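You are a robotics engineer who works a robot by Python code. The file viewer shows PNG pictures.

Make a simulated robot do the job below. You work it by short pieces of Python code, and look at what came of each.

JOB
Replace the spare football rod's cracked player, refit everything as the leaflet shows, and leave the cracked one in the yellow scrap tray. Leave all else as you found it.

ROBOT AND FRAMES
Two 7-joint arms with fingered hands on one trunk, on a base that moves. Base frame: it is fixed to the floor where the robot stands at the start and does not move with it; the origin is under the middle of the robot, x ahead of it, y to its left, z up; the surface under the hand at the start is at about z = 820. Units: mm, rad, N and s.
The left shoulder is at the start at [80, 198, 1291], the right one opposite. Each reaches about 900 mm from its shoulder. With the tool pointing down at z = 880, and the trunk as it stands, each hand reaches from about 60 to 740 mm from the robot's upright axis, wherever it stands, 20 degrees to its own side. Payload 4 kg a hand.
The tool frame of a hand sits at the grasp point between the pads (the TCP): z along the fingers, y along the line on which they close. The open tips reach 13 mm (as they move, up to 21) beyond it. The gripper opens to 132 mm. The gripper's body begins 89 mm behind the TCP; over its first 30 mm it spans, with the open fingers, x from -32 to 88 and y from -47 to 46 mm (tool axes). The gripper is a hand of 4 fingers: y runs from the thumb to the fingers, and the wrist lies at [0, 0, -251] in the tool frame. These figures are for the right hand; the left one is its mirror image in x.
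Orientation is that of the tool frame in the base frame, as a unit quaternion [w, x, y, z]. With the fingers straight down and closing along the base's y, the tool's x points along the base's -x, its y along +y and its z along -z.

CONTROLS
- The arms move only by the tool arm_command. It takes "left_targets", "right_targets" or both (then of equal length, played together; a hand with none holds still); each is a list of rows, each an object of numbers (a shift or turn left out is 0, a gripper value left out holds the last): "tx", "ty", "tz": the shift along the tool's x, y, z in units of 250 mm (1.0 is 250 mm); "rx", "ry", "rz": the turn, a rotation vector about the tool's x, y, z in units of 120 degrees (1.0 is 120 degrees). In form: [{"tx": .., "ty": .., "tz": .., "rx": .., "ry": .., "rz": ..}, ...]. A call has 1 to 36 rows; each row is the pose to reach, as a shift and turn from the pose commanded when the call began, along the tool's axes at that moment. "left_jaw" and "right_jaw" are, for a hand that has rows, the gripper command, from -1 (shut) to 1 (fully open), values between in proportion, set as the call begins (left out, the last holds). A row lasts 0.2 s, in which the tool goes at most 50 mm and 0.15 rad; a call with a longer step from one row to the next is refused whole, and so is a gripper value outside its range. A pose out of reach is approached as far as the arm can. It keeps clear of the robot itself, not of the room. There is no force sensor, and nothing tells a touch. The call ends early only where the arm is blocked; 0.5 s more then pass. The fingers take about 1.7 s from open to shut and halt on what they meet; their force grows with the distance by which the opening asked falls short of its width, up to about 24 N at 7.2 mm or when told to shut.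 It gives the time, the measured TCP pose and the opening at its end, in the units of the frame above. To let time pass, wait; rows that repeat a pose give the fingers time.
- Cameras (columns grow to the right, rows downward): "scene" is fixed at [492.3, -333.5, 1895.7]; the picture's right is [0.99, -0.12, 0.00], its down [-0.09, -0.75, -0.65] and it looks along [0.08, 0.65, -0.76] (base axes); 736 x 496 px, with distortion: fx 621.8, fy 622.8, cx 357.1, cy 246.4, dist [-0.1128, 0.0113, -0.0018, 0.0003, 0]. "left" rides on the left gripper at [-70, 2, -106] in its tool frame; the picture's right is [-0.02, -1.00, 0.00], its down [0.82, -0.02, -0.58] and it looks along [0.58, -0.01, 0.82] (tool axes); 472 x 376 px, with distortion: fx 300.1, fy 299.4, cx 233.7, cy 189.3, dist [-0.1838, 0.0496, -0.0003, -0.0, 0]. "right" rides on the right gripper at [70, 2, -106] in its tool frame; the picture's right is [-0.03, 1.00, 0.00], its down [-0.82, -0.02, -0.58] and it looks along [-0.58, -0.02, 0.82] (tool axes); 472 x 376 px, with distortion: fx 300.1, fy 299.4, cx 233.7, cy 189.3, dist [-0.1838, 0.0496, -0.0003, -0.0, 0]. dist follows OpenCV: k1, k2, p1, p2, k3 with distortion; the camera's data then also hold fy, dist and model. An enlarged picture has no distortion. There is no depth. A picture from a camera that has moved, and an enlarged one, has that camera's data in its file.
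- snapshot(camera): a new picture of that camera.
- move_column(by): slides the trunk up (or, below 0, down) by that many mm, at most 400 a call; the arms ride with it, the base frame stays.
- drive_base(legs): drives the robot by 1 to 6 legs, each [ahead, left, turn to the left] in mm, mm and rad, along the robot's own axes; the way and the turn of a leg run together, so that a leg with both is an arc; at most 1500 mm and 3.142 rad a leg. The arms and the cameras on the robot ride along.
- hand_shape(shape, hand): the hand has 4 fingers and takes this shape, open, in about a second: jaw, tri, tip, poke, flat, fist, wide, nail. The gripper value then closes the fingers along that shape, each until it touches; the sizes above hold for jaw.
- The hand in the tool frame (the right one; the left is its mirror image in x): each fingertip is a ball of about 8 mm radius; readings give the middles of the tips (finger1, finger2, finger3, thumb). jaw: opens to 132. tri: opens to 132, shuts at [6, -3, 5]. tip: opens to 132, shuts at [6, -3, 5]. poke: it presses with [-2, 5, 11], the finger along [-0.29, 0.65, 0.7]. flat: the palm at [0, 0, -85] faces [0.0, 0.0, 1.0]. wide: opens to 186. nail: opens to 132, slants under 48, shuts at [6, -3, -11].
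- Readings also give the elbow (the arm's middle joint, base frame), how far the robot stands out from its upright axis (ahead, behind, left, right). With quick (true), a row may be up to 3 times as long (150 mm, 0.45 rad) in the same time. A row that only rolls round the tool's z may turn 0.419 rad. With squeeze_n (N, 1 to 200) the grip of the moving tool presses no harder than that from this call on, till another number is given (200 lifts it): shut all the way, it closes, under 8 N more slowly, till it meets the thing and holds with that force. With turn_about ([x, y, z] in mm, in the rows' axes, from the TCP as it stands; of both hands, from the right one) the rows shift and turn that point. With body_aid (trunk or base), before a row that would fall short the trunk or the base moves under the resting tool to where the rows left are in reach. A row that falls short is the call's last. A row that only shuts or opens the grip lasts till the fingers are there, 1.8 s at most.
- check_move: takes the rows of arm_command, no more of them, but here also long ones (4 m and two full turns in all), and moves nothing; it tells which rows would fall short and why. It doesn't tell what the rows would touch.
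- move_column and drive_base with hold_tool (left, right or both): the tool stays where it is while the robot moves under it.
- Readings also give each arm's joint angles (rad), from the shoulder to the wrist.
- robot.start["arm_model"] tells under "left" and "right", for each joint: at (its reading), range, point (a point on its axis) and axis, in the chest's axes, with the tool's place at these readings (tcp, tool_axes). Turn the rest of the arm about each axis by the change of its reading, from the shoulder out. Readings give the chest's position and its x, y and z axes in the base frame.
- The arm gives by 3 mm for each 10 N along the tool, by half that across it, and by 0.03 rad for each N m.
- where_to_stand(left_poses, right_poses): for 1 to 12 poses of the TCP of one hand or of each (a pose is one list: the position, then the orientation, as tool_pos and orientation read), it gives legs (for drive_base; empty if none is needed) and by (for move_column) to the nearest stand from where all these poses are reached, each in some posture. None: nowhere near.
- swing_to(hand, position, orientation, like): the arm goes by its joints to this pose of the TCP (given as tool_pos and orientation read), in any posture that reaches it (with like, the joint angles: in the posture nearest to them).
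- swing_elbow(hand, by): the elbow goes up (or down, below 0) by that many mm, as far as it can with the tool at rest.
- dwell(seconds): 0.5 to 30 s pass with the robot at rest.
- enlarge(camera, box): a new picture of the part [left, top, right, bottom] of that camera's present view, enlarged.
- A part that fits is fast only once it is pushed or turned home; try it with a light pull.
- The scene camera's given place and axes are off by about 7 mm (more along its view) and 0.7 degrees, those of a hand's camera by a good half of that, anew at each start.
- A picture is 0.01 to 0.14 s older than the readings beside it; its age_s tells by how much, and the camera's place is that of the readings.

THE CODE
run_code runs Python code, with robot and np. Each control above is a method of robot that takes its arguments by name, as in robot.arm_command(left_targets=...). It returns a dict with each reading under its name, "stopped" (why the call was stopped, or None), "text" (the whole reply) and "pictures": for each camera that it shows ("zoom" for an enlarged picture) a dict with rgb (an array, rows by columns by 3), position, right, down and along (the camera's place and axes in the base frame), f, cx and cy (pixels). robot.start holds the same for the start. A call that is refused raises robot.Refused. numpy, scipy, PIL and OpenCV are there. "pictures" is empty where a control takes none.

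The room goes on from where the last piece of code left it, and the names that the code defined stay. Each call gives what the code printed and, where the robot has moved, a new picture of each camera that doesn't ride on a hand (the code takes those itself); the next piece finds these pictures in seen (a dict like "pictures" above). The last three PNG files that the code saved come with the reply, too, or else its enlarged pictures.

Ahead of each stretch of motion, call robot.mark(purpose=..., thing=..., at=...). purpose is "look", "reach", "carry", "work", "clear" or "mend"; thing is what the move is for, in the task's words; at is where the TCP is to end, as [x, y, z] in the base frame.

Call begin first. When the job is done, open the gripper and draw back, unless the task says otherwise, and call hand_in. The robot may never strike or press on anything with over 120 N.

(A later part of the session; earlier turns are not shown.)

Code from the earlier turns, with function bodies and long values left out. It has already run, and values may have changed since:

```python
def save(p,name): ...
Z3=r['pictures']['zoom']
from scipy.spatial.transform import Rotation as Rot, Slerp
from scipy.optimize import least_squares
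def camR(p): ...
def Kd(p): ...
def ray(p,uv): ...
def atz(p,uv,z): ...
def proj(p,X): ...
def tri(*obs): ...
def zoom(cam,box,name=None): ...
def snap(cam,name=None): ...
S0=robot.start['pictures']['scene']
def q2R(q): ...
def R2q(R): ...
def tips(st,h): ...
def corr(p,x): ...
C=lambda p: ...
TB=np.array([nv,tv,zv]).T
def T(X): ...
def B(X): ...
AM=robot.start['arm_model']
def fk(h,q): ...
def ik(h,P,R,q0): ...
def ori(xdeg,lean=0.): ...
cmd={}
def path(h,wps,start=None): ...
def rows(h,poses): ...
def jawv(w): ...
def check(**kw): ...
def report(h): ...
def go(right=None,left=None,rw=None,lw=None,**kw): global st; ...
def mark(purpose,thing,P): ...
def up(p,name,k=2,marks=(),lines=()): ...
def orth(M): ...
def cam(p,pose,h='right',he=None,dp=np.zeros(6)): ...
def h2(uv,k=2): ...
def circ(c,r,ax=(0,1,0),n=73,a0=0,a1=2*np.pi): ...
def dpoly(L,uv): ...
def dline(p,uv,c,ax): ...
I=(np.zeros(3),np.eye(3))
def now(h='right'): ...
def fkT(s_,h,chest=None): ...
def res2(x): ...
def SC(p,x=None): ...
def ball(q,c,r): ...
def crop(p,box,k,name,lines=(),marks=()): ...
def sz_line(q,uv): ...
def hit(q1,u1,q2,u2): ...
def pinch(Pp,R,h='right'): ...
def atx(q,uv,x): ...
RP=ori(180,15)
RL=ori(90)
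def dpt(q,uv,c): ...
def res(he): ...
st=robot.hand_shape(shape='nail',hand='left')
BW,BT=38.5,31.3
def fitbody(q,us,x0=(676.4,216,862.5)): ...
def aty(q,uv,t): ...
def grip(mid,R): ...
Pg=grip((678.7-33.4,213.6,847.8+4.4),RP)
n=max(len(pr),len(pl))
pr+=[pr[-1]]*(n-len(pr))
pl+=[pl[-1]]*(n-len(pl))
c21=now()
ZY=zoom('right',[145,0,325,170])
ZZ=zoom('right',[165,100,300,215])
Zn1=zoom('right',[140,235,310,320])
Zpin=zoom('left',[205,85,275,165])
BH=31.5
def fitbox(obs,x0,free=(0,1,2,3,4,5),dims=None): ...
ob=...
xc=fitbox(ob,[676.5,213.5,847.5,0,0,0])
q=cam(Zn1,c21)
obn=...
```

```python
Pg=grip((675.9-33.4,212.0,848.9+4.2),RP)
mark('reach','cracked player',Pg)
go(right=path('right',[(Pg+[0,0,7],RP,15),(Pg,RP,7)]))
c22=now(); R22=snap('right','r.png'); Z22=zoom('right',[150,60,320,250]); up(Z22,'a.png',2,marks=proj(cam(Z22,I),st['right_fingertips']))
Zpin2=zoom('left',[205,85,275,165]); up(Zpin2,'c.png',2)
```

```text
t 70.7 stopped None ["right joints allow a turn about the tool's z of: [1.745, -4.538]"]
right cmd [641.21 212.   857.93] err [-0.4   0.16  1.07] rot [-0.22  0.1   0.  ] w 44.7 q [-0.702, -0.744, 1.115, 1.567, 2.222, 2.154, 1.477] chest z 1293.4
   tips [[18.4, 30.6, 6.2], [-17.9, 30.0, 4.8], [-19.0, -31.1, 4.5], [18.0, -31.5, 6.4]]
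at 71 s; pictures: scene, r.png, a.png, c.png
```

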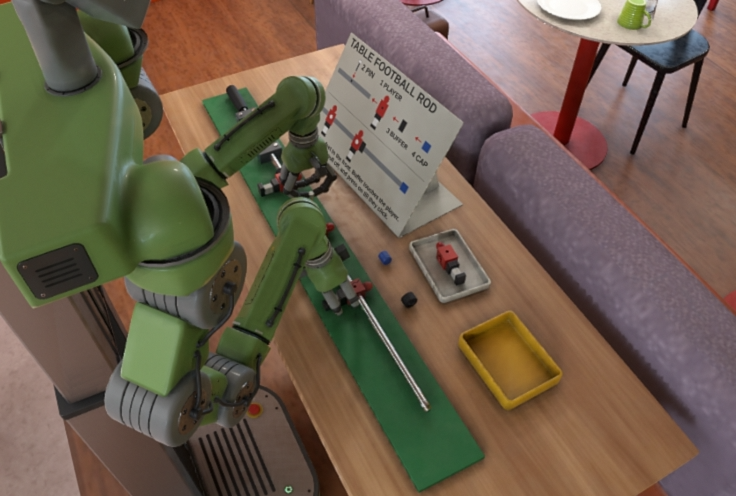

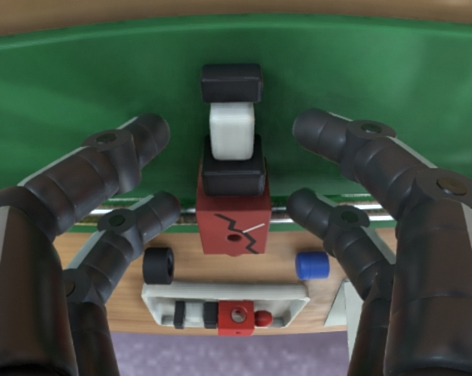

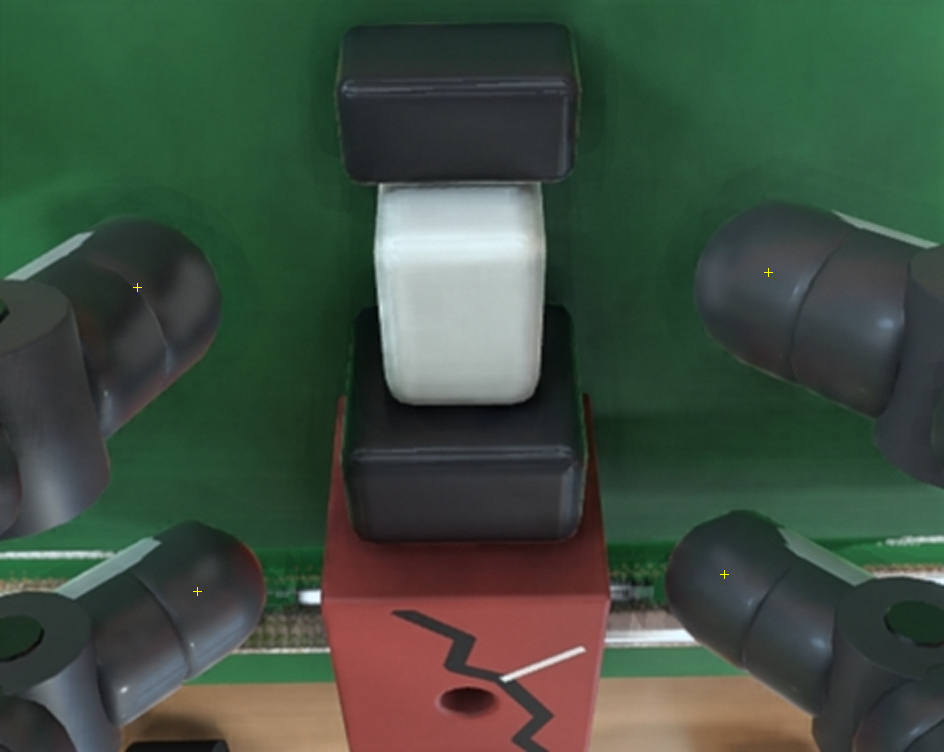

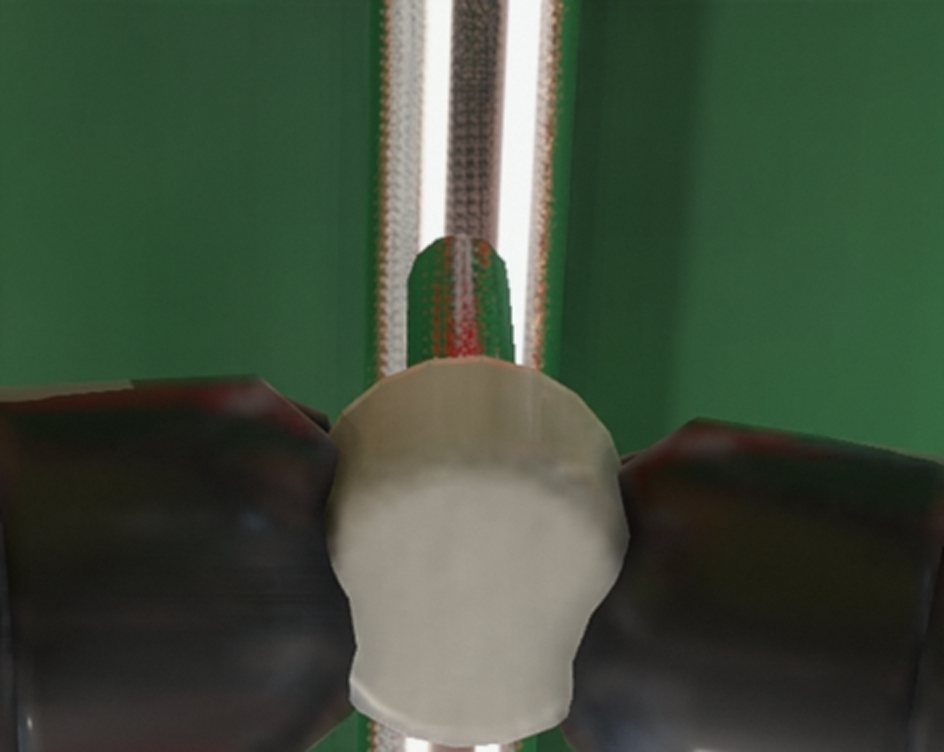

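```python
Z22b=zoom('right',[165,150,305,262])
q=cam(Z22,c22)
ob=[(q,(-1,-1,1),(322,600)),(q,(-1,1,1),(610,597)),(q,(-1,-1,-1),(339,399)),(q,(-1,1,-1),(589,394))]
xc22=fitbox(ob,[673,212,849,0,0,-.01],free=(0,1,2))
mark('reach','cracked player',Pg)
go(right=[now()]*3,rw=4)
c23=now(); R23=snap('right','r.png'); Z23=zoom('right',[150,60,320,262]); up(Z23,'a.png',2,marks=proj(cam(Z23,I),st['right_fingertips']))
Z23b=zoom('right',[165,150,305,262]); up(Z23b,'b.png',2)
```

```text
box [674.08 212.08 848.73] deg [ 0.    0.   -0.57] res [-0.5  0.1 -0.4  0.4  1.  -0.9 -0.1  0.3]
t 72.6 stopped None ["right joints allow a turn about the tool's z of: [1.745, -4.538]"]
right cmd [641.21 212.   857.93] err [0.01 0.97 0.87] rot [-0.11  0.08  0.02] w 16.3 q [-0.7, -0.742, 1.114, 1.566, 2.224, 2.152, 1.477] chest z 1293.4
   tips [[17.8, 13.7, 5.0], [-18.1, 20.9, 5.3], [-18.5, -19.8, 3.4], [17.9, -10.9, 4.7]]
at 73 s; pictures: scene, r.png, a.png, b.png
```

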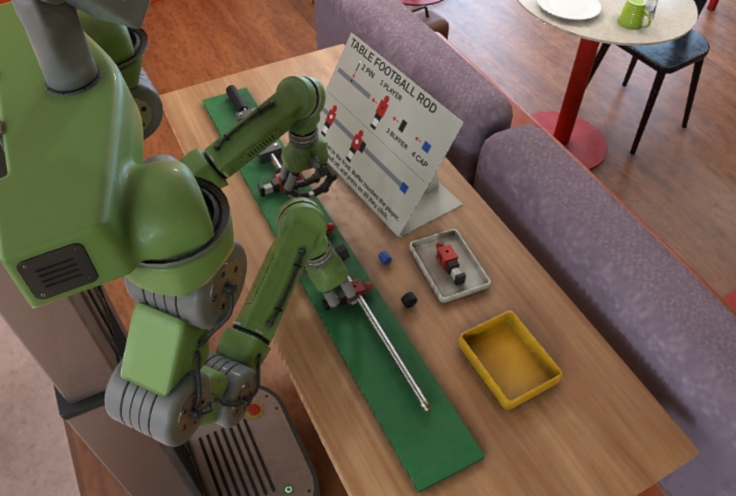

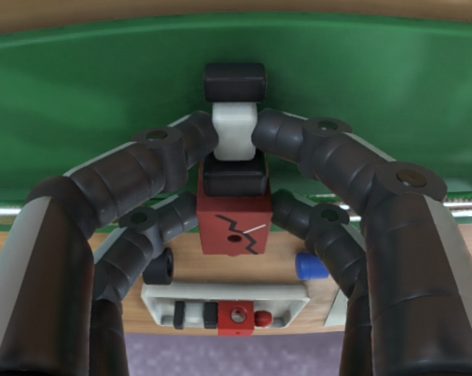

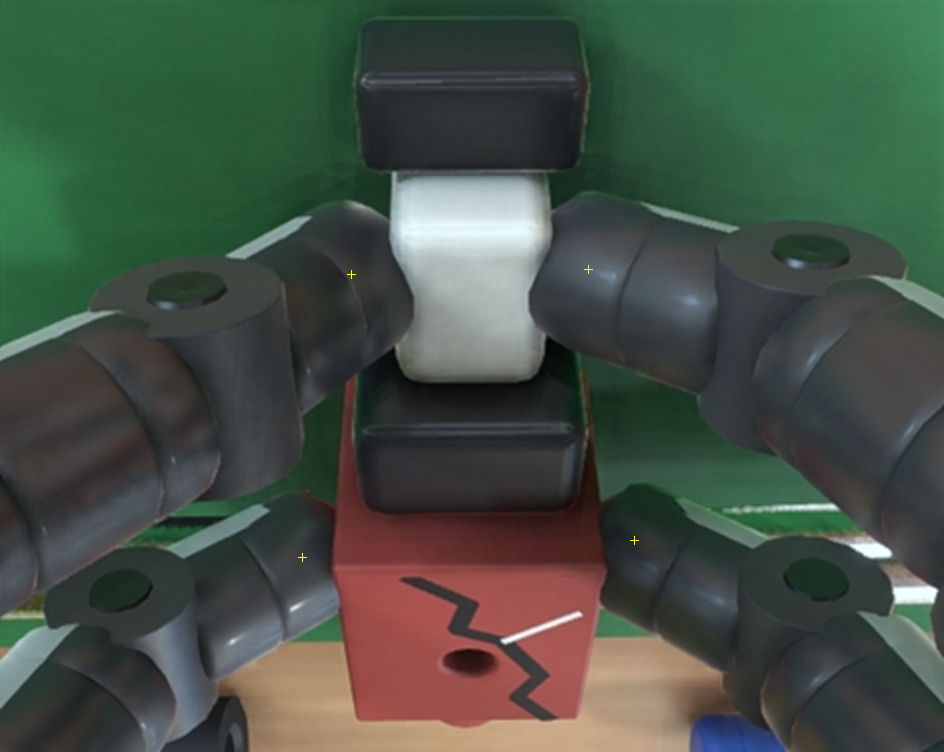

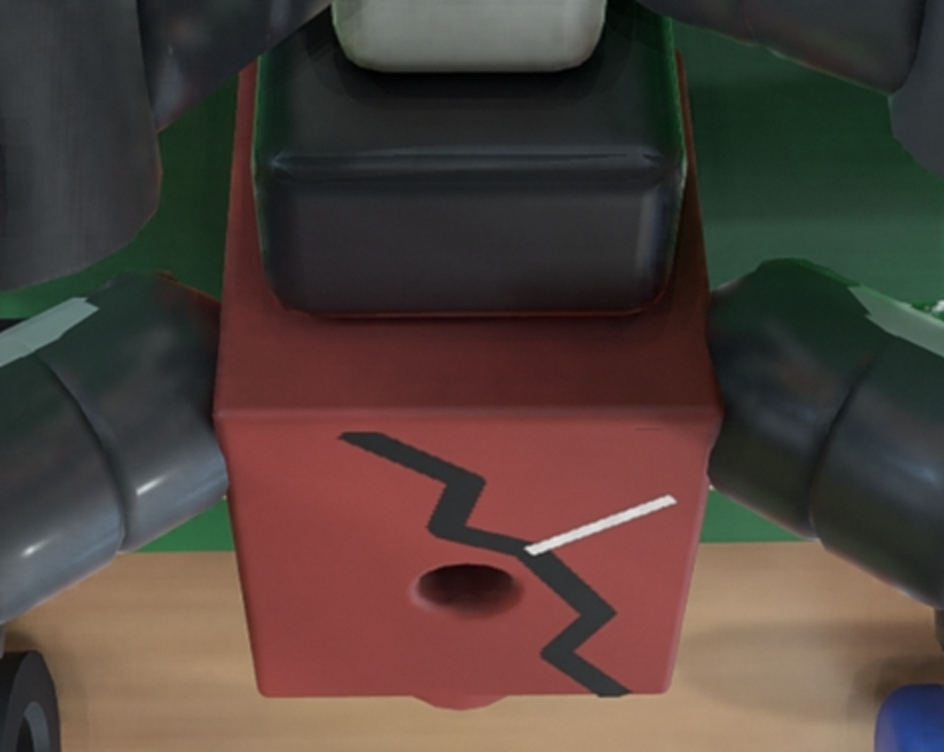

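```python
P=cmd['right'][0].copy(); Pe=np.array([P[0],-55,P[2]])
mark('work','cracked player',Pe)
p=path('right',[(P+[0,-5,0],RP,5),(P+[0,-17,0],RP,12),(Pe+[0,12,0],RP,22),(Pe,RP,12)]); check(right=p)
go(right=p)
c24=now(); R24=snap('right','r.png'); Z24=zoom('right',[150,60,320,262]); up(Z24,'a.png',2); Z24b=zoom('right',[165,150,305,262])
Zh1=zoom('scene',[330,270,380,315],'b.png')
```

```text
every row is in reach
right fingertips at the last pose, as now bent (base frame): [[599.0, 178.0, 849.0], [629.0, 197.0, 859.0], [643.0, 158.0, 860.0], [608.0, 155.0, 849.0]]
t 76.0 stopped stopped in row 12 (right hand): the arm was blocked (arm near the robot's body); the commanded pose is now the measured one ["right joints allow a turn about the tool's z of: [2.269, -3.84]", "stopped in row 12 (right hand): the arm was blocked (arm near the robot's body); the commanded pose is now the measured one"]
right cmd [641.21 -55.   857.93] err [ 0.69 80.17  0.77] rot [ 0.35 -0.37  0.44] w 16.3 q [0.044, -0.976, 1.073, 1.81, 2.496, 2.007, 0.857] chest z 1293.4
   tips [[17.8, 13.7, 5.0], [-18.1, 20.9, 5.3], [-18.5, -19.8, 3.4], [17.9, -10.9, 4.7]]
at 76 s; pictures: scene, r.png, a.png, b.png
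```

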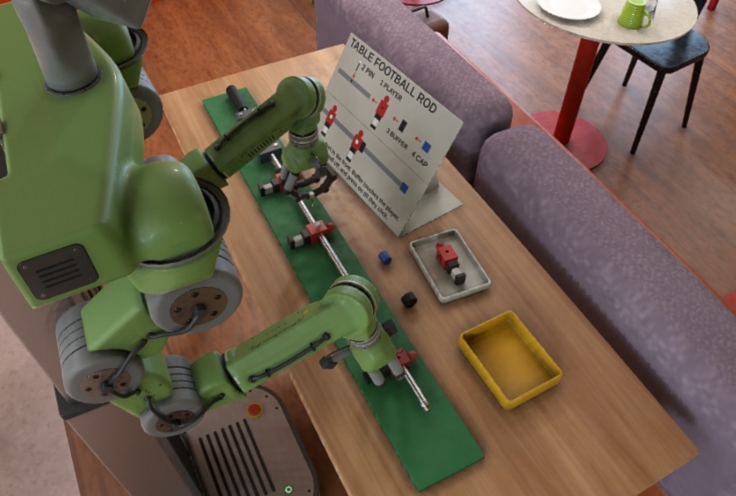

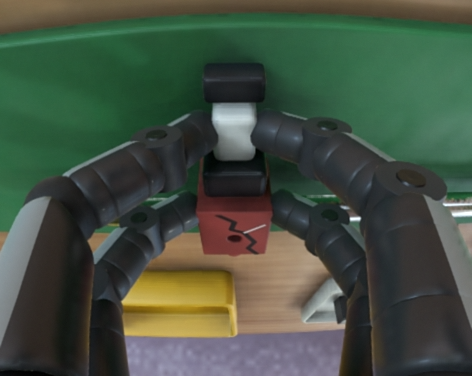

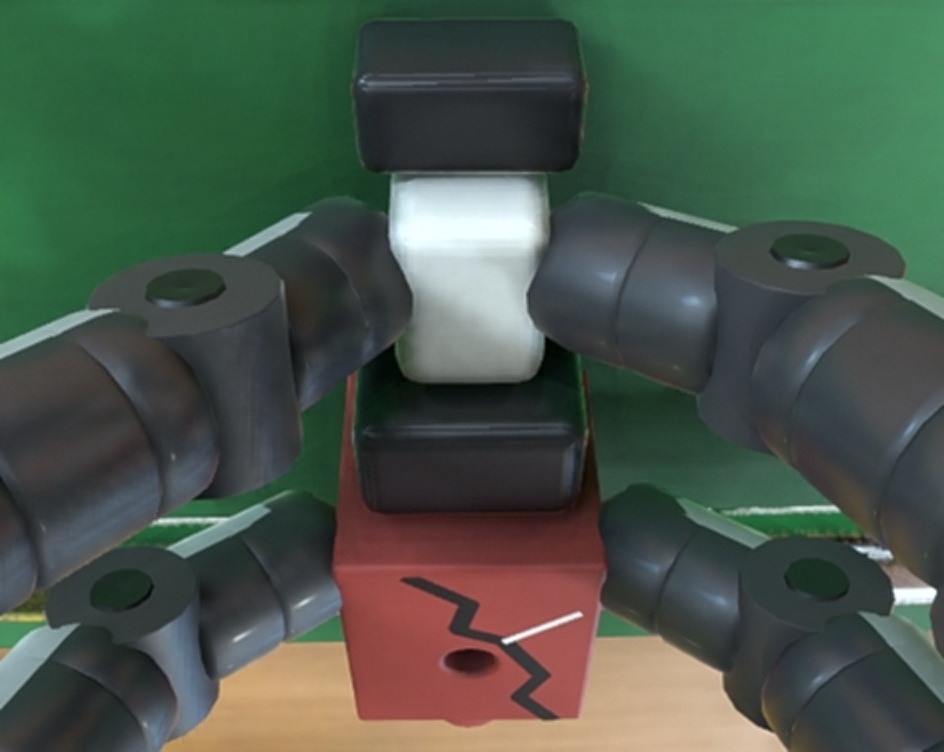

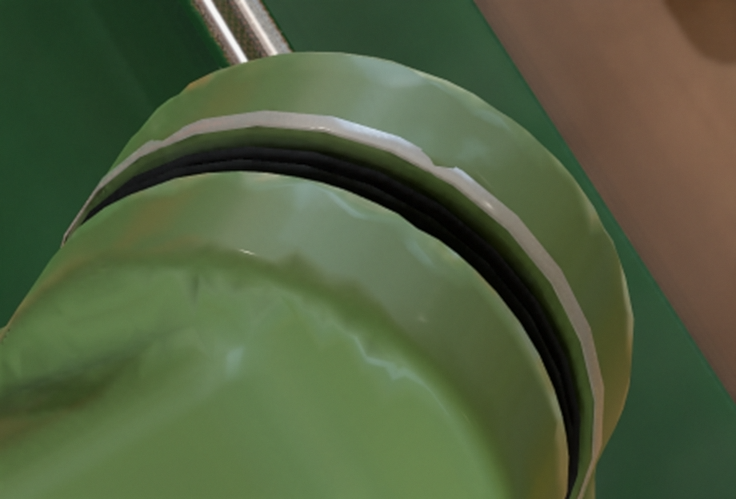

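```python
cmd['right']=[np.array([641.9,24.8,858.2]),Rot.from_rotvec(np.radians([0.3,-0.3,0.35])).as_matrix()@RP]
print(st['right_elbow'],T(st['right_elbow']))
def ik2(h,P,R,q0,j3):
    m=AM[h]; lo,hi=np.array(m['range']).T
    def f(q):
        p,Rq,_=fk(h,q); return np.concatenate([p-P,300*Rot.from_matrix(Rq@R.T).as_rotvec(),[20*(q[2]-j3)],0.05*(q-q0)])
    s=least_squares(f,np.clip(q0,lo+.02,hi-.02),bounds=(lo+.01,hi-.01)); return s.x,np.linalg.norm(s.fun[:6])
q0=np.array(st['right_joint angles']); print('now',fk('right',q0)[2][2:4]); print('wait',fk('right',np.array([0.106,-1.122,1.323,1.78,2.436,2.129,0.737]))[2][2:4])
print('cap',fk('right',np.array([0.49,-0.384,0.974,1.379,2.093,2.588,1.597]))[2][2:4])
for base in [(283,231,1293),(283,231,1393),(283,231,1430),(233,231,1293),(283,130,1293),(253,130,1293),(263,100,1293)]:
    print(base)
    for t_ in (-20,-115):
        for j3 in (1.0,):
            q,e=ik2('right',np.array([641,t_,858])-base,RP,q0,j3); print('  ',t_,q,round(e,1),fk('right',q)[2][2].round(0),fk('right',q)[2][3].round(0))
    q,e=ik2('right',np.array([896,178,850])-base,ori(265,15),q0,0.3); print('   tray',q,round(e,1))
```

```text
[246.9, 130.4, 1035.7] [ 276.81   36.64 1035.7 ]
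now [[ -62.16 -193.25  -94.48]
 [  -9.66 -195.25 -258.04]]
wait [[ -73.72 -183.39  -73.26]
 [  -4.85 -190.39 -230.49]]
cap [[  21.48 -169.65 -155.81]
 [ 130.68 -227.5  -275.15]]
(283, 231, 1293)
   -20 [ 0.24 -0.89  1.    1.83  2.49  2.08  0.64] 0.0 [ -50. -169. -106.] [   4. -181. -269.]
   -115 [ 0.6  -0.74  1.    1.7   2.52  2.18  0.25] 0.0 [ -16. -136. -125.] [  49. -180. -277.]
   tray [-0.15  0.52  0.3   0.97  2.66  2.14 -0.45] 0.0
(283, 231, 1393)
   -20 [ 0.24 -0.92  1.    1.52  2.72  1.61  0.85] 0.0 [ -53. -168. -102.] [  -5. -179. -266.]
   -115 [ 0.6  -0.78  1.    1.41  2.77  1.7   0.45] 0.0 [ -21. -133. -120.] [  39. -173. -276.]
   tray [-0.16  0.6   0.11  0.79  2.85  1.74 -0.31] 4.2
(283, 231, 1430)
   -20 [ 0.24 -0.9   1.    1.39  2.78  1.46  0.9 ] 0.0 [ -51. -168. -105.] [   0. -180. -268.]
   -115 [ 0.6  -0.76  1.    1.28  2.84  1.55  0.49] 0.0 [ -19. -134. -121.] [  43. -176. -276.]
   tray [-0.17  0.68 -0.08  0.84  2.85  1.65 -0.27] 20.1
(233, 231, 1293)
   -20 [ 0.19 -0.7   1.    1.67  2.46  2.12  0.66] 0.0 [ -29. -179. -129.] [  53. -194. -278.]
   -115 [ 0.5  -0.58  1.    1.56  2.51  2.17  0.34] 0.0 [  -4. -155. -140.] [  85. -203. -279.]
   tray [-0.14  0.76  0.3   0.53  2.8   1.86 -0.37] 0.0
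(283, 130, 1293)
   -20 [-0.22 -0.89  1.    1.83  2.38  2.08  1.08] 0.0 [ -50. -228. -106.] [   3. -216. -269.]
   -115 [ 0.21 -0.89  1.    1.83  2.49  2.08  0.67] 0.0 [ -51. -172. -106.] [   2. -183. -269.]
   tray [-0.33  0.62  0.3   0.79  2.74  1.96 -0.2 ] 0.0
(253, 130, 1293)
   -20 [-0.2  -0.78  1.    1.74  2.37  2.11  1.03] 0.0 [ -38. -222. -120.] [  33. -208. -276.]
   -115 [ 0.18 -0.78  1.    1.74  2.46  2.11  0.68] 0.0 [ -39. -178. -120.] [  32. -191. -276.]
   tray [-0.31  0.79  0.3   0.48  2.83  1.77 -0.16] 0.0
(263, 100, 1293)
   -20 [-0.32 -0.78  1.    1.74  2.33  2.12  1.14] 0.0 [ -35. -237. -119.] [  33. -214. -275.]
   -115 [ 0.07 -0.83  1.    1.78  2.45  2.09  0.8 ] 0.0 [ -47. -191. -114.] [  17. -195. -273.]
   tray [-0.37  0.79  0.3   0.47  2.84  1.75 -0.1 ] 0.0
at 76 s; pictures: none, as the robot has not moved
```

```python
Zx=zoom('scene',[0,200,300,496],'a.png')
p=path('right',[((641.2,-55,857.9),RP,16),((641.2,-115,857.9),RP,15)]); check(right=p)
def pose7(P,R): return [float(v) for v in B(P)]+R2q(TB@R)
r=robot.where_to_stand(right_poses=[pose7((641,t_,858),RP) for t_ in (-115,-60,0,212)]+[pose7((896,178,850),ori(265,15))],left_poses=[pose7((678,233,863),RL)]); print(r['text'])
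Zpin3=zoom('left',[205,85,275,165]); up(Zpin3,'c.png',1)
```

```text
every row is in reach
right fingertips at the last pose, as now bent (base frame): [[620.0, 123.0, 849.0], [650.0, 142.0, 858.0], [664.0, 104.0, 859.0], [629.0, 100.0, 849.0]]
legs: [[0.0, 75.0, 0.0]]
by: -100.0
at 76 s; pictures: scene, a.png, c.png
```

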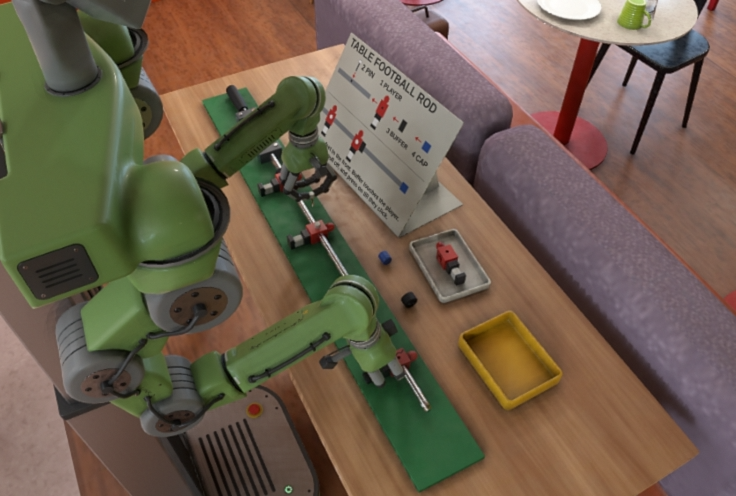

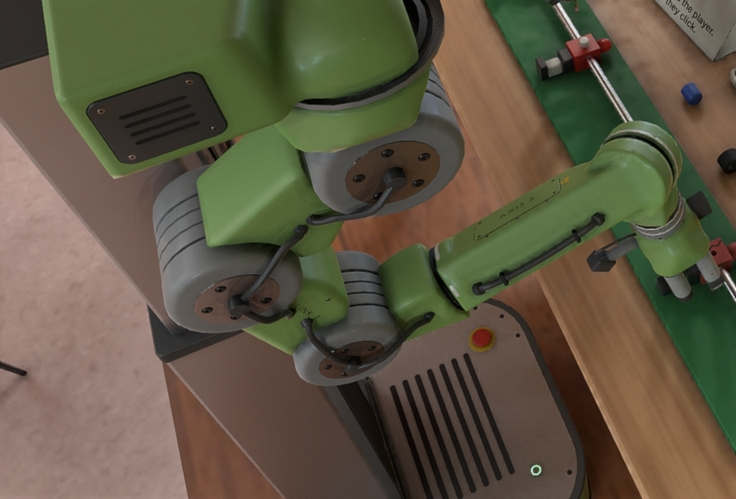

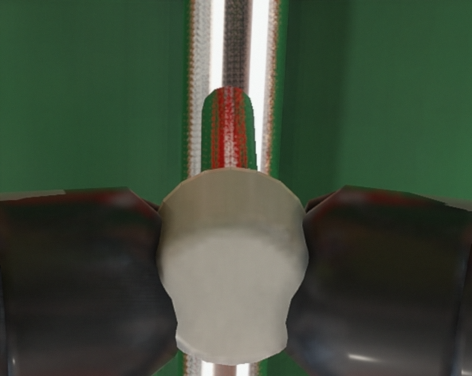

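```python
for nm,ps in (('tray',[pose7((896,178,850),ori(265,15))]),('end',[pose7((641,-115,858),RP)]),('mid',[pose7((641,-20,858),RP)])):
    print(nm,robot.where_to_stand(right_poses=ps)['text'].replace('\n',' '))
def best(h,P,R,base,q0,j3s):
    out=[]
    for j3 in j3s:
        q,e=ik2(h,np.array(P)-base,R,q0,j3)
        if e<0.5:
            lo,hi=np.array(AM[h]['range']).T; out.append((np.min(np.minimum(q-lo,hi-q)),q))
    return max(out,key=lambda a:a[0]) if out else (-1,None)
qt=np.array([-0.15,0.52,0.3,0.97,2.66,2.14,-0.45])
for base in [(283,231,1293),(260,130,1293),(260,130,1243),(260,100,1243),(250,130,1213),(240,160,1243),(230,180,1243)]:
    base=np.array(base,float); m,q=best('right',(896,178,850),ori(265,15),base,qt,(-0.2,0.1,0.4,0.7)); m2,q2=best('right',(896,178,895),ori(265,15),base,qt,(-0.2,0.1,0.4,0.7))
    q3,e=ik2('right',np.array([641,-115,858])-base,RP,q0,1.15); q4,e=ik2('right',np.array([641,base[1]-198,858])-base,RP,q0,1.15)
    ml,ql=best('left',(678,233,900),RL,base,np.array([-0.55,-0.5,1.44,1.01,1.0,-2.52,1.56]),(1.2,1.4,1.55))
    mb,qb=best('right',(678,-102,852),ori(90),base,np.array([0.4,-0.43,0.98,1.43,2.08,2.6,1.67]),(1.0,1.3,1.5))
    print(base,'tray margin %.2f %.2f'%(m,m2),'left %.2f cap %.2f'%(ml,mb),'end',q3[:4],fk('right',q3)[2][2:4].round(0).tolist(),'mid',fk('right',q4)[2][2:4].round(0).tolist())
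```

```text
tray legs: [[75.0, 0.0, 0.0]] by: 0.0
end legs: [] by: 0.0
mid legs: [] by: 0.0
[ 283.  231. 1293.] tray margin 0.25 0.36 left 0.26 cap 0.36 end [ 0.6  -0.84  1.15  1.6 ] [[-26.0, -129.0, -113.0], [46.0, -177.0, -261.0]] mid [[-66.0, -200.0, -88.0], [-9.0, -200.0, -250.0]]
[ 260.  130. 1293.] tray margin 0.10 0.20 left 0.26 cap 0.36 end [ 0.19 -0.91  1.15  1.66] [[-53.0, -174.0, -104.0], [21.0, -188.0, -258.0]] mid [[-57.0, -200.0, -101.0], [16.0, -199.0, -257.0]]
[ 260.  130. 1243.] tray margin 0.21 0.31 left 0.01 cap 0.16 end [ 0.19 -0.84  1.15  1.78] [[-46.0, -176.0, -112.0], [38.0, -192.0, -261.0]] mid [[-51.0, -200.0, -110.0], [32.0, -199.0, -260.0]]
[ 260.  100. 1243.] tray margin 0.18 0.26 left 0.01 cap 0.16 end [ 0.07 -0.86  1.15  1.79] [[-50.0, -191.0, -110.0], [33.0, -196.0, -260.0]] mid [[-51.0, -200.0, -110.0], [32.0, -199.0, -260.0]]
[ 250.  130. 1213.] tray margin 0.25 0.34 left -1.00 cap 0.10 end [ 0.18 -0.74  1.15  1.8 ] [[-35.0, -179.0, -124.0], [63.0, -196.0, -264.0]] mid [[-39.0, -200.0, -122.0], [58.0, -199.0, -263.0]]
[ 240.  160. 1243.] tray margin 0.18 0.27 left 0.11 cap 0.18 end [ 0.28 -0.74  1.15  1.68] [[-31.0, -168.0, -125.0], [65.0, -196.0, -264.0]] mid [[-41.0, -200.0, -120.0], [53.0, -199.0, -263.0]]
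[ 230.  180. 1243.] tray margin 0.17 0.25 left 0.11 cap 0.22 end [ 0.34 -0.68  1.15  1.62] [[-22.0, -164.0, -131.0], [80.0, -200.0, -264.0]] mid [[-36.0, -200.0, -124.0], [64.0, -199.0, -264.0]]
at 76 s; pictures: scene
```

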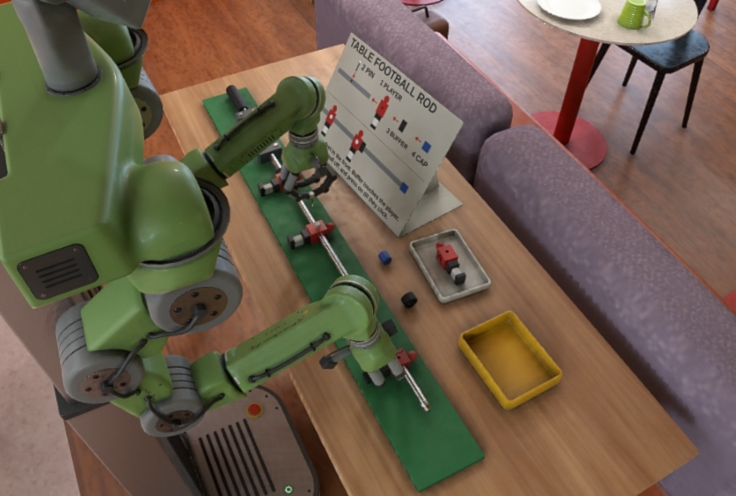

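```python
def go_(right=None,left=None,rw=None,lw=None,**kw):
    s_=go(right=right,left=left,rw=rw,lw=lw,**kw)
    if s_['stopped']:
        for h,p in (('right',right),('left',left)):
            if p is not None: cmd[h]=[T(s_[h+'_tool_pos']),TB.T@q2R(s_[h+'_orientation'])]; print('RESET',h,cmd[h][0])
    return s_
Pe=np.array([641.2,-55,857.9])
mark('work','cracked player',Pe)
go_(right=path('right',[(Pe,RP,10)]))
c24=now(); R24=snap('right','r.png'); print(st['right_elbow'])
```

```text
t 77.6 stopped stopped in row 3 (right hand): the arm was blocked (arm near the robot's body); the commanded pose is now the measured one ["right joints allow a turn about the tool's z of: [2.269, -0.873]", "stopped in row 3 (right hand): the arm was blocked (arm near the robot's body); the commanded pose is now the measured one"]
right cmd [641.2 -55.  857.9] err [ 1.13 67.21  0.  ] rot [ 0.46 -0.39  0.45] w 16.3 q [0.106, -0.965, 1.07, 1.813, 2.503, 2.026, 0.789] chest z 1290.4
   tips [[17.8, 13.7, 5.0], [-18.1, 20.9, 5.3], [-18.5, -19.8, 3.4], [17.9, -10.9, 4.7]]
RESET right [642.33  12.21 857.9 ]
[244.8, 137.4, 1028.5]
at 78 s; pictures: scene, r.png
```

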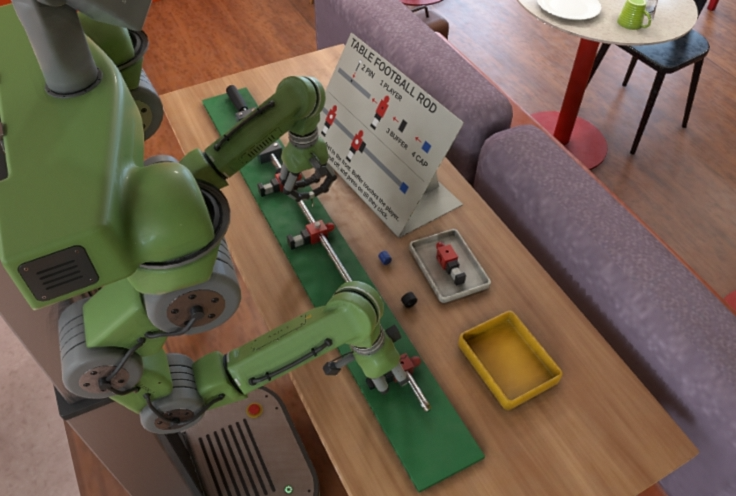

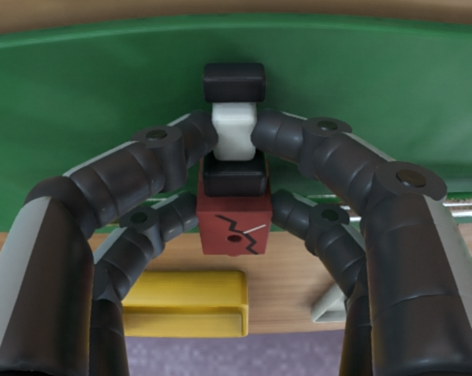

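```python
print('table right end',T(atz(C(S0),(697,453),820)))
for base in [(283,95,1293),(293,95,1293),(293,95,1263),(303,100,1273)]:
    base=np.array(base,float); m,q=best('right',(896,178,850),ori(265,15),base,qt,(-0.2,0.1,0.4,0.7)); m2,q2=best('right',(896,178,895),ori(265,15),base,qt,(-0.2,0.1,0.4,0.7))
    q3,e=ik2('right',np.array([641,-115,858])-base,RP,q0,1.07)
    ml,ql=best('left',(678,233,900),RL,base,np.array([-0.55,-0.5,1.44,1.01,1.0,-2.52,1.56]),(1.2,1.4,1.55))
    ml2,ql2=best('left',(745,435,915),RL,base,np.array([-0.55,-0.5,1.44,1.01,1.0,-2.52,1.56]),(1.2,1.4,1.55))
    print(base,'tray margin %.2f %.2f'%(m,m2),q,'end',q3[:4],'\n   left',ql,ql2)
```

```text
table right end [1080.64 -378.17  820.  ]
[ 283.   95. 1293.] tray margin 0.13 0.23 [-0.39  0.89 -0.2   1.03  2.74  1.95 -0.14] end [ 0.05 -0.96  1.07  1.8 ] 
   left [-0.18 -0.69  1.4   1.28  1.1  -2.64  1.28] [ 0.36 -0.31  1.4   0.85  1.01 -2.54  0.65]
[ 293.   95. 1293.] tray margin 0.15 0.25 [-0.4   0.85 -0.2   1.1   2.71  2.   -0.15] end [ 0.05 -1.    1.07  1.83] 
   left [-0.19 -0.73  1.4   1.32  1.11 -2.65  1.29] [ 0.37 -0.35  1.4   0.91  1.04 -2.57  0.67]
[ 293.   95. 1263.] tray margin 0.22 0.31 [-0.4   0.87 -0.2   1.17  2.64  2.12 -0.2 ] end [ 0.05 -0.97  1.07  1.9 ] 
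   left [-0.19 -0.78  1.55  1.26  1.19 -2.75  1.38] [ 0.37 -0.37  1.55  0.8   1.09 -2.63  0.72]
[ 303.  100. 1273.] tray margin 0.23 0.32 [-0.39  0.82 -0.2   1.23  2.64  2.14 -0.21] end [ 0.08 -1.02  1.07  1.91] 
   left [-0.21 -0.84  1.55  1.29  1.12 -2.66  1.32] [ 0.36 -0.44  1.55  0.86  1.06 -2.6   0.7 ]
at 78 s; pictures: none, as the robot has not moved
```

```python
mark('mend','cracked player',cmd['right'][0])
stb=st
st=robot.drive_base(legs=[[6.,-136.,0.]],hold_tool='right')
print(st['text'])
for h in ('right','left'):
    print(h,T(stb[h+'_tool_pos']),T(st[h+'_tool_pos']),np.degrees(Rot.from_matrix(TB.T@q2R(st[h+'_orientation'])@(RP if h=='right' else RL).T).as_rotvec()))
print(T(st['chest position']))
R25=snap('right','r.png'); LL13=snap('left','l.png')
```

```text
t: 81.6
left_tool_pos: [533.4, 528.5, 926.9]
left_orientation: [-0.001, 0.571, 0.821, -0.001]
left_width: 2.4
left_shape: nail
left_fingertips: [[-18.4, 9.8, -11.0], [17.8, 6.2, -12.4], [18.3, -5.7, -12.2], [-18.1, -11.3, -10.5]]
left_joint angles: [0.061, -0.803, 1.597, 1.213, 1.136, -2.686, 1.079]
left_elbow: [261.9, 409.4, 1083.0]
right_tool_pos: [598.4, 233.8, 858.1]
right_orientation: [0.129, -0.178, 0.975, 0.028]
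right_width: 16.1
right_shape: tip
right_fingertips: [[17.8, 13.7, 5.0], [-18.2, 20.2, 4.1], [-17.3, -19.9, 5.1], [17.7, -12.4, 4.8]]
right_joint angles: [-0.499, -0.846, 1.028, 1.775, 2.293, 2.122, 1.3]
right_elbow: [341.2, -14.5, 1019.5]
trunk travel left (down, up): [-700.0, 140.0]
robot x, y, heading: [237.1, 187.4, 0.357]
stands out: [460.0, 275.0, 275.0, 335.0]
chest position: [237.5, 187.1, 1290.2]
chest axes: [[0.938, 0.3467, -0.0009], [-0.3467, 0.938, 0.0], [0.0009, 0.0003, 1.0]]
right [642.33  12.21 857.9 ] [642.35  11.67 858.1 ] [ 0.5  -0.16  0.46]
left [677.51 447.44 927.1 ] [683.63 310.62 926.9 ] [0.03 0.16 0.06]
[ 287.66   93.08 1290.2 ]
at 82 s; pictures: scene, r.png, l.png
```

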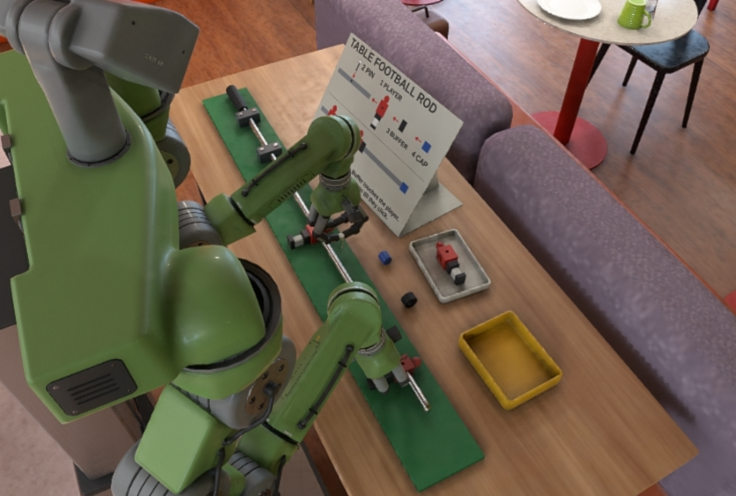

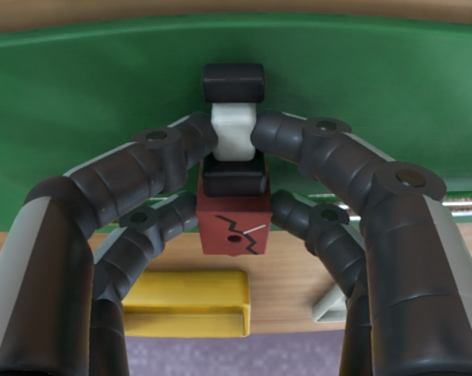

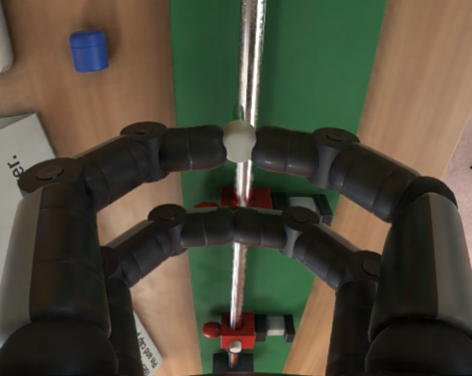

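```python
cmd['left']=[np.array([685.1,313.2,925.]),RL]
cmd['right'][0]=np.array([642.3,11.9,858.0])
Pe=np.array([642.0,-55,857.9])
mark('work','cracked player',Pe)
go_(right=path('right',[(Pe,RP,14)]))
c24=now(); R24=snap('right','r.png'); Z24=zoom('right',[150,60,320,262]); Z24b=zoom('right',[165,150,305,262]); 
Zpin4=zoom('left',[205,85,275,165]); up(Zpin4,'c.png',2)
Zh1=zoom('scene',[320,255,380,305],'b.png')
```

```text
t 83.1 stopped None ["right joints allow a turn about the tool's z of: [2.094, -4.189]"]
right cmd [642.  -55.  857.9] err [0.25 1.56 0.7 ] rot [0.1  0.04 0.16] w 16.1 q [-0.23, -0.922, 1.009, 1.862, 2.375, 2.091, 1.072] chest z 1287.8
   tips [[17.8, 13.7, 5.0], [-18.2, 20.2, 4.1], [-17.3, -19.9, 5.1], [17.7, -12.4, 4.8]]
at 83 s; pictures: scene, r.png, c.png, b.png
```

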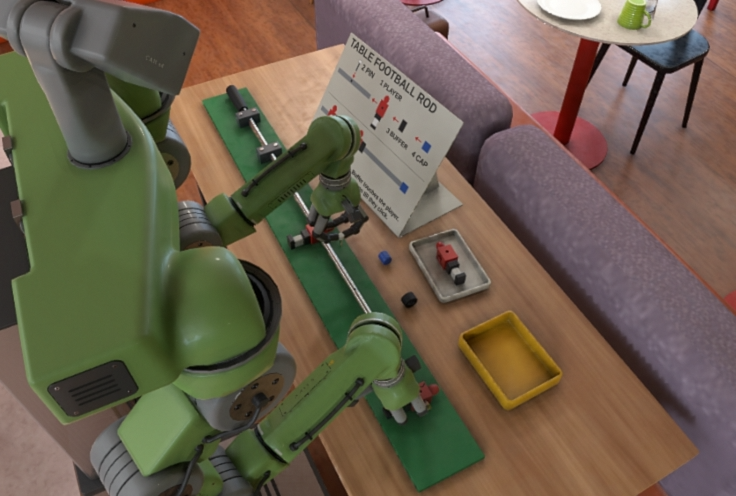

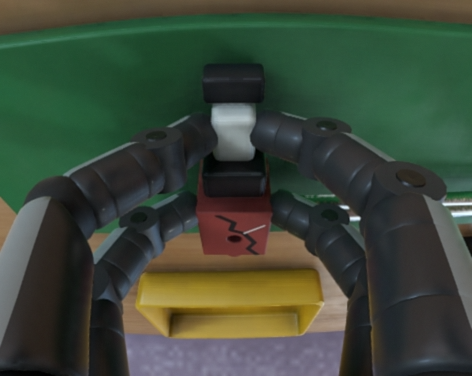

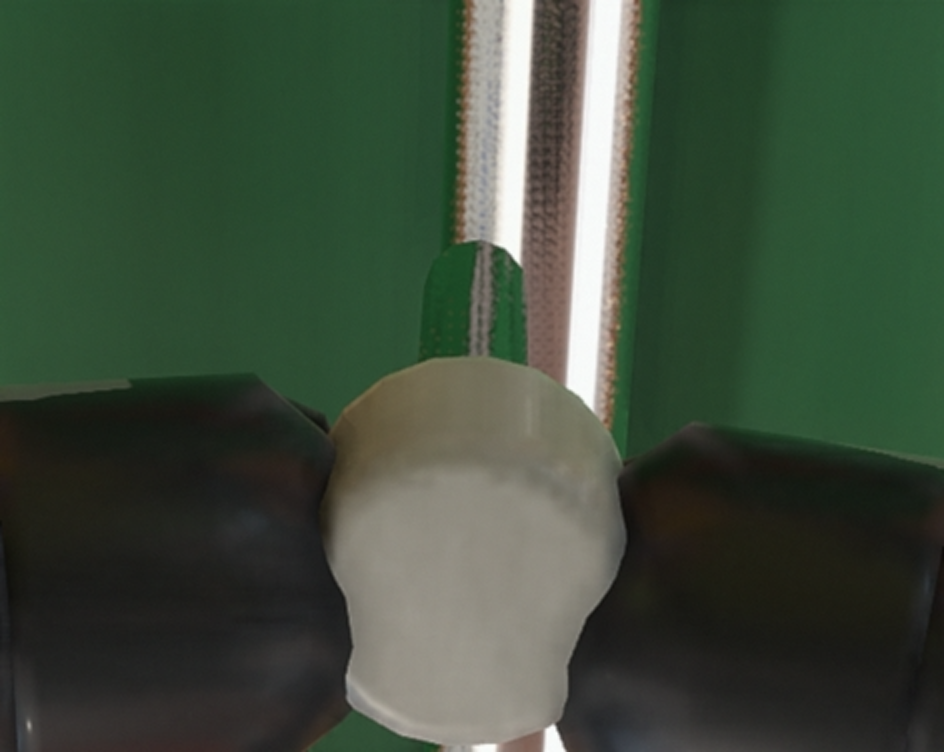

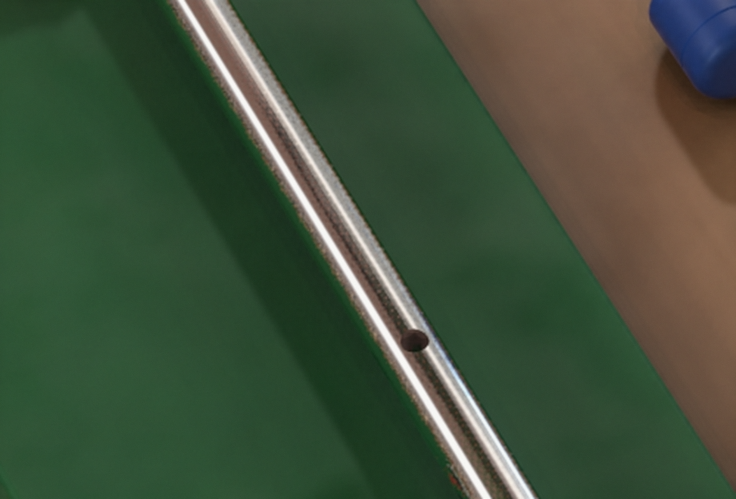

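```python
Pe=np.array([642.0,-112,857.9])
mark('work','cracked player',Pe)
go_(right=path('right',[(Pe,RP,12)]))
c25=now(); R25=snap('right','r.png'); Z25=zoom('right',[150,60,320,262]); Z25b=zoom('right',[165,150,305,262]); up(Z25b,'a.png',2)
Zs25=zoom('scene',[395,375,475,450],'b.png')
```

```text
t 84.8 stopped None ["right joints allow a turn about the tool's z of: [2.269, -3.84]"]
right cmd [ 642.  -112.   857.9] err [-0.13  0.17  2.  ] rot [-0.01  0.06  0.14] w 16.5 q [0.042, -0.906, 0.956, 1.913, 2.438, 2.1, 0.812] chest z 1287.8
   tips [[17.8, 13.7, 5.0], [-18.2, 20.2, 4.1], [-17.3, -19.9, 5.1], [17.7, -12.4, 4.8]]
at 85 s; pictures: scene, r.png, a.png, b.png
```

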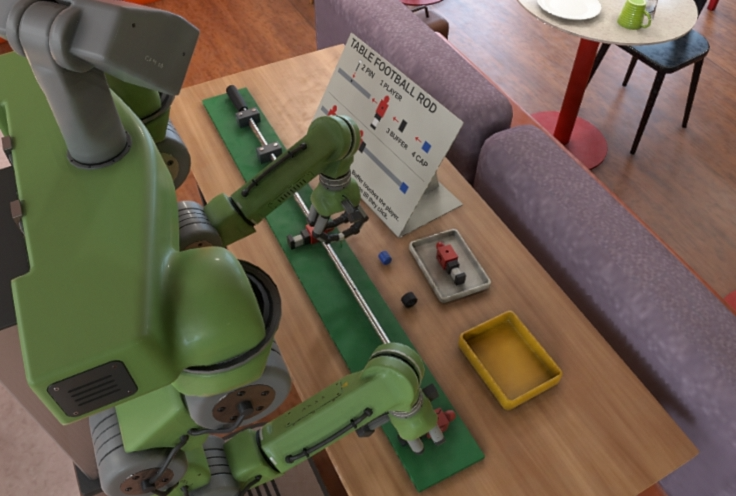

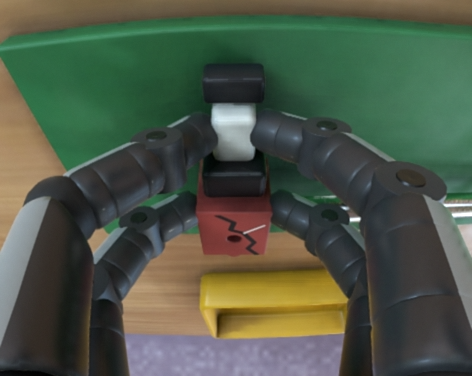

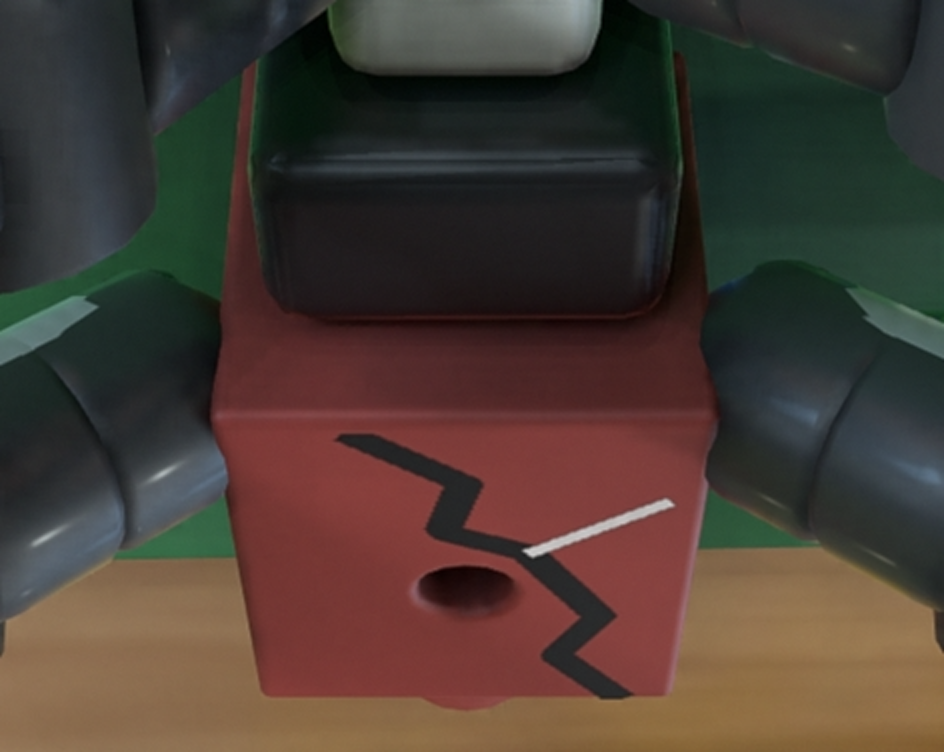

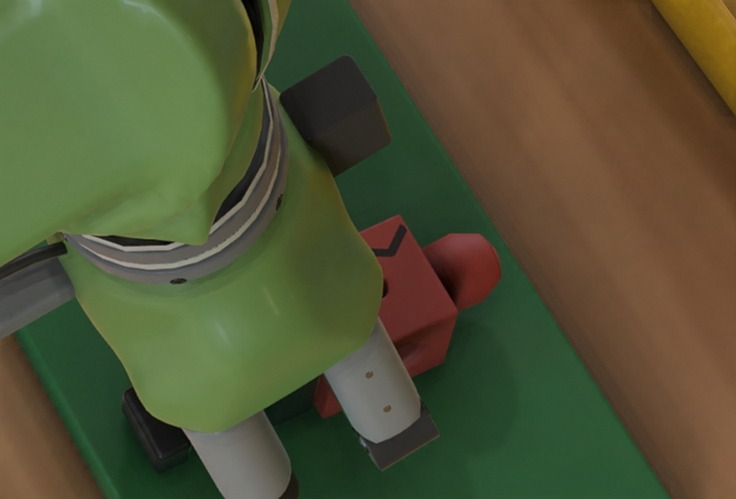

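```python
Zy1=zoom('scene',[450,300,575,420],'a.png')
q=cam(R24,c24)
for z in (843,850): print(z,[atz(q,u,z).round(0) for u in [(135,303),(325,298),(304,336),(165,338)]],[atz(SC(S0),u,z).round(0) for u in [(508,403),(459,335),(511,310),(564,372)]])
RT=ori(268,15)
Py=np.array([877,-79,849.0])
p=path('right',[((643,-120,868),RP,13),((680,-120,905),ori(195,15),45),((860,-82,905),RT,45),(Py+[0,0,30],RT,30),(Py+[0,0,6],RT,14),(Py,RT,4)]); print(len(p)); check(right=p)
```

```text
843 [array([ 840., -155.,  843.]), array([829.,  27., 843.]), array([985.,  35., 843.]), array([ 992., -158.,  843.])] [array([ 818., -137.,  843.]), array([816.,  30., 843.]), array([943.,  33., 843.]), array([ 951., -133.,  843.])]
850 [array([ 818., -148.,  850.]), array([809.,  21., 850.]), array([953.,  28., 850.]), array([ 959., -151.,  850.])] [array([ 815., -139.,  850.]), array([813.,  27., 850.]), array([939.,  29., 850.]), array([ 947., -135.,  850.])]
19
every row is in reach
right fingertips at the last pose, as now bent (base frame): [[841.0, 210.0, 840.0], [824.0, 241.0, 850.0], [863.0, 254.0, 849.0], [866.0, 218.0, 840.0]]
at 85 s; pictures: scene, a.png
```

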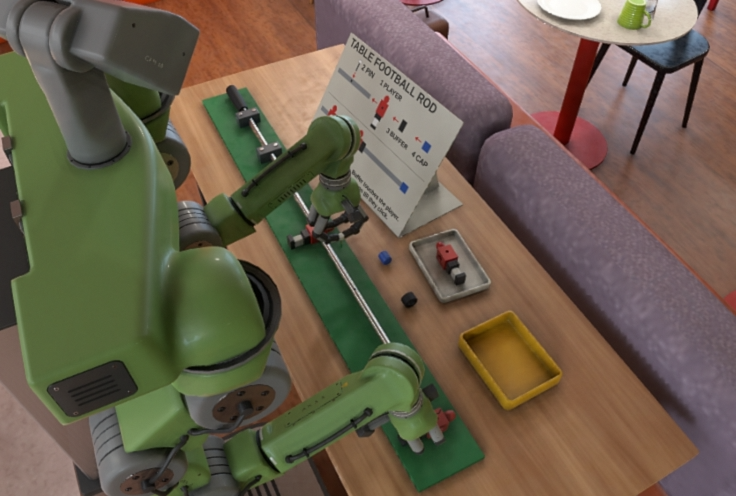

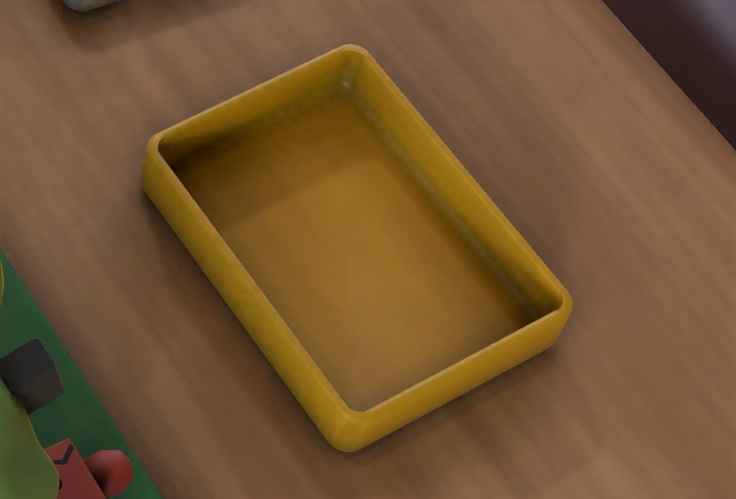

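```python
RT=ori(271,15)
Py=np.array([877,-81,849.0])
mark('carry','cracked player to the yellow scrap tray',Py)
p=path('right',[((643,-121,872),RP,17),((680,-121,905),ori(192,15),45),((860,-84,905),RT,45),(Py+[0,0,30],RT,32),(Py+[0,0,6],RT,13),(Py,RT,4)])
go_(right=p)
c26=now(); R26=snap('right','r.png'); Zy2=zoom('scene',[450,300,575,420],'a.png')
```

```text
t 89.2 stopped None ["right joints allow a turn about the tool's z of: [3.84, -2.269]"]
right cmd [877. -81. 849.] err [ 0.77 -0.71  1.8 ] rot [ 0.01 -0.15 -0.21] w 16.2 q [0.084, 0.241, 0.824, 0.691, 2.625, 2.215, -0.834] chest z 1286.9
   tips [[17.8, 13.7, 5.0], [-18.2, 20.2, 4.1], [-17.3, -19.9, 5.1], [17.7, -12.4, 4.8]]
at 89 s; pictures: scene, r.png, a.png
```

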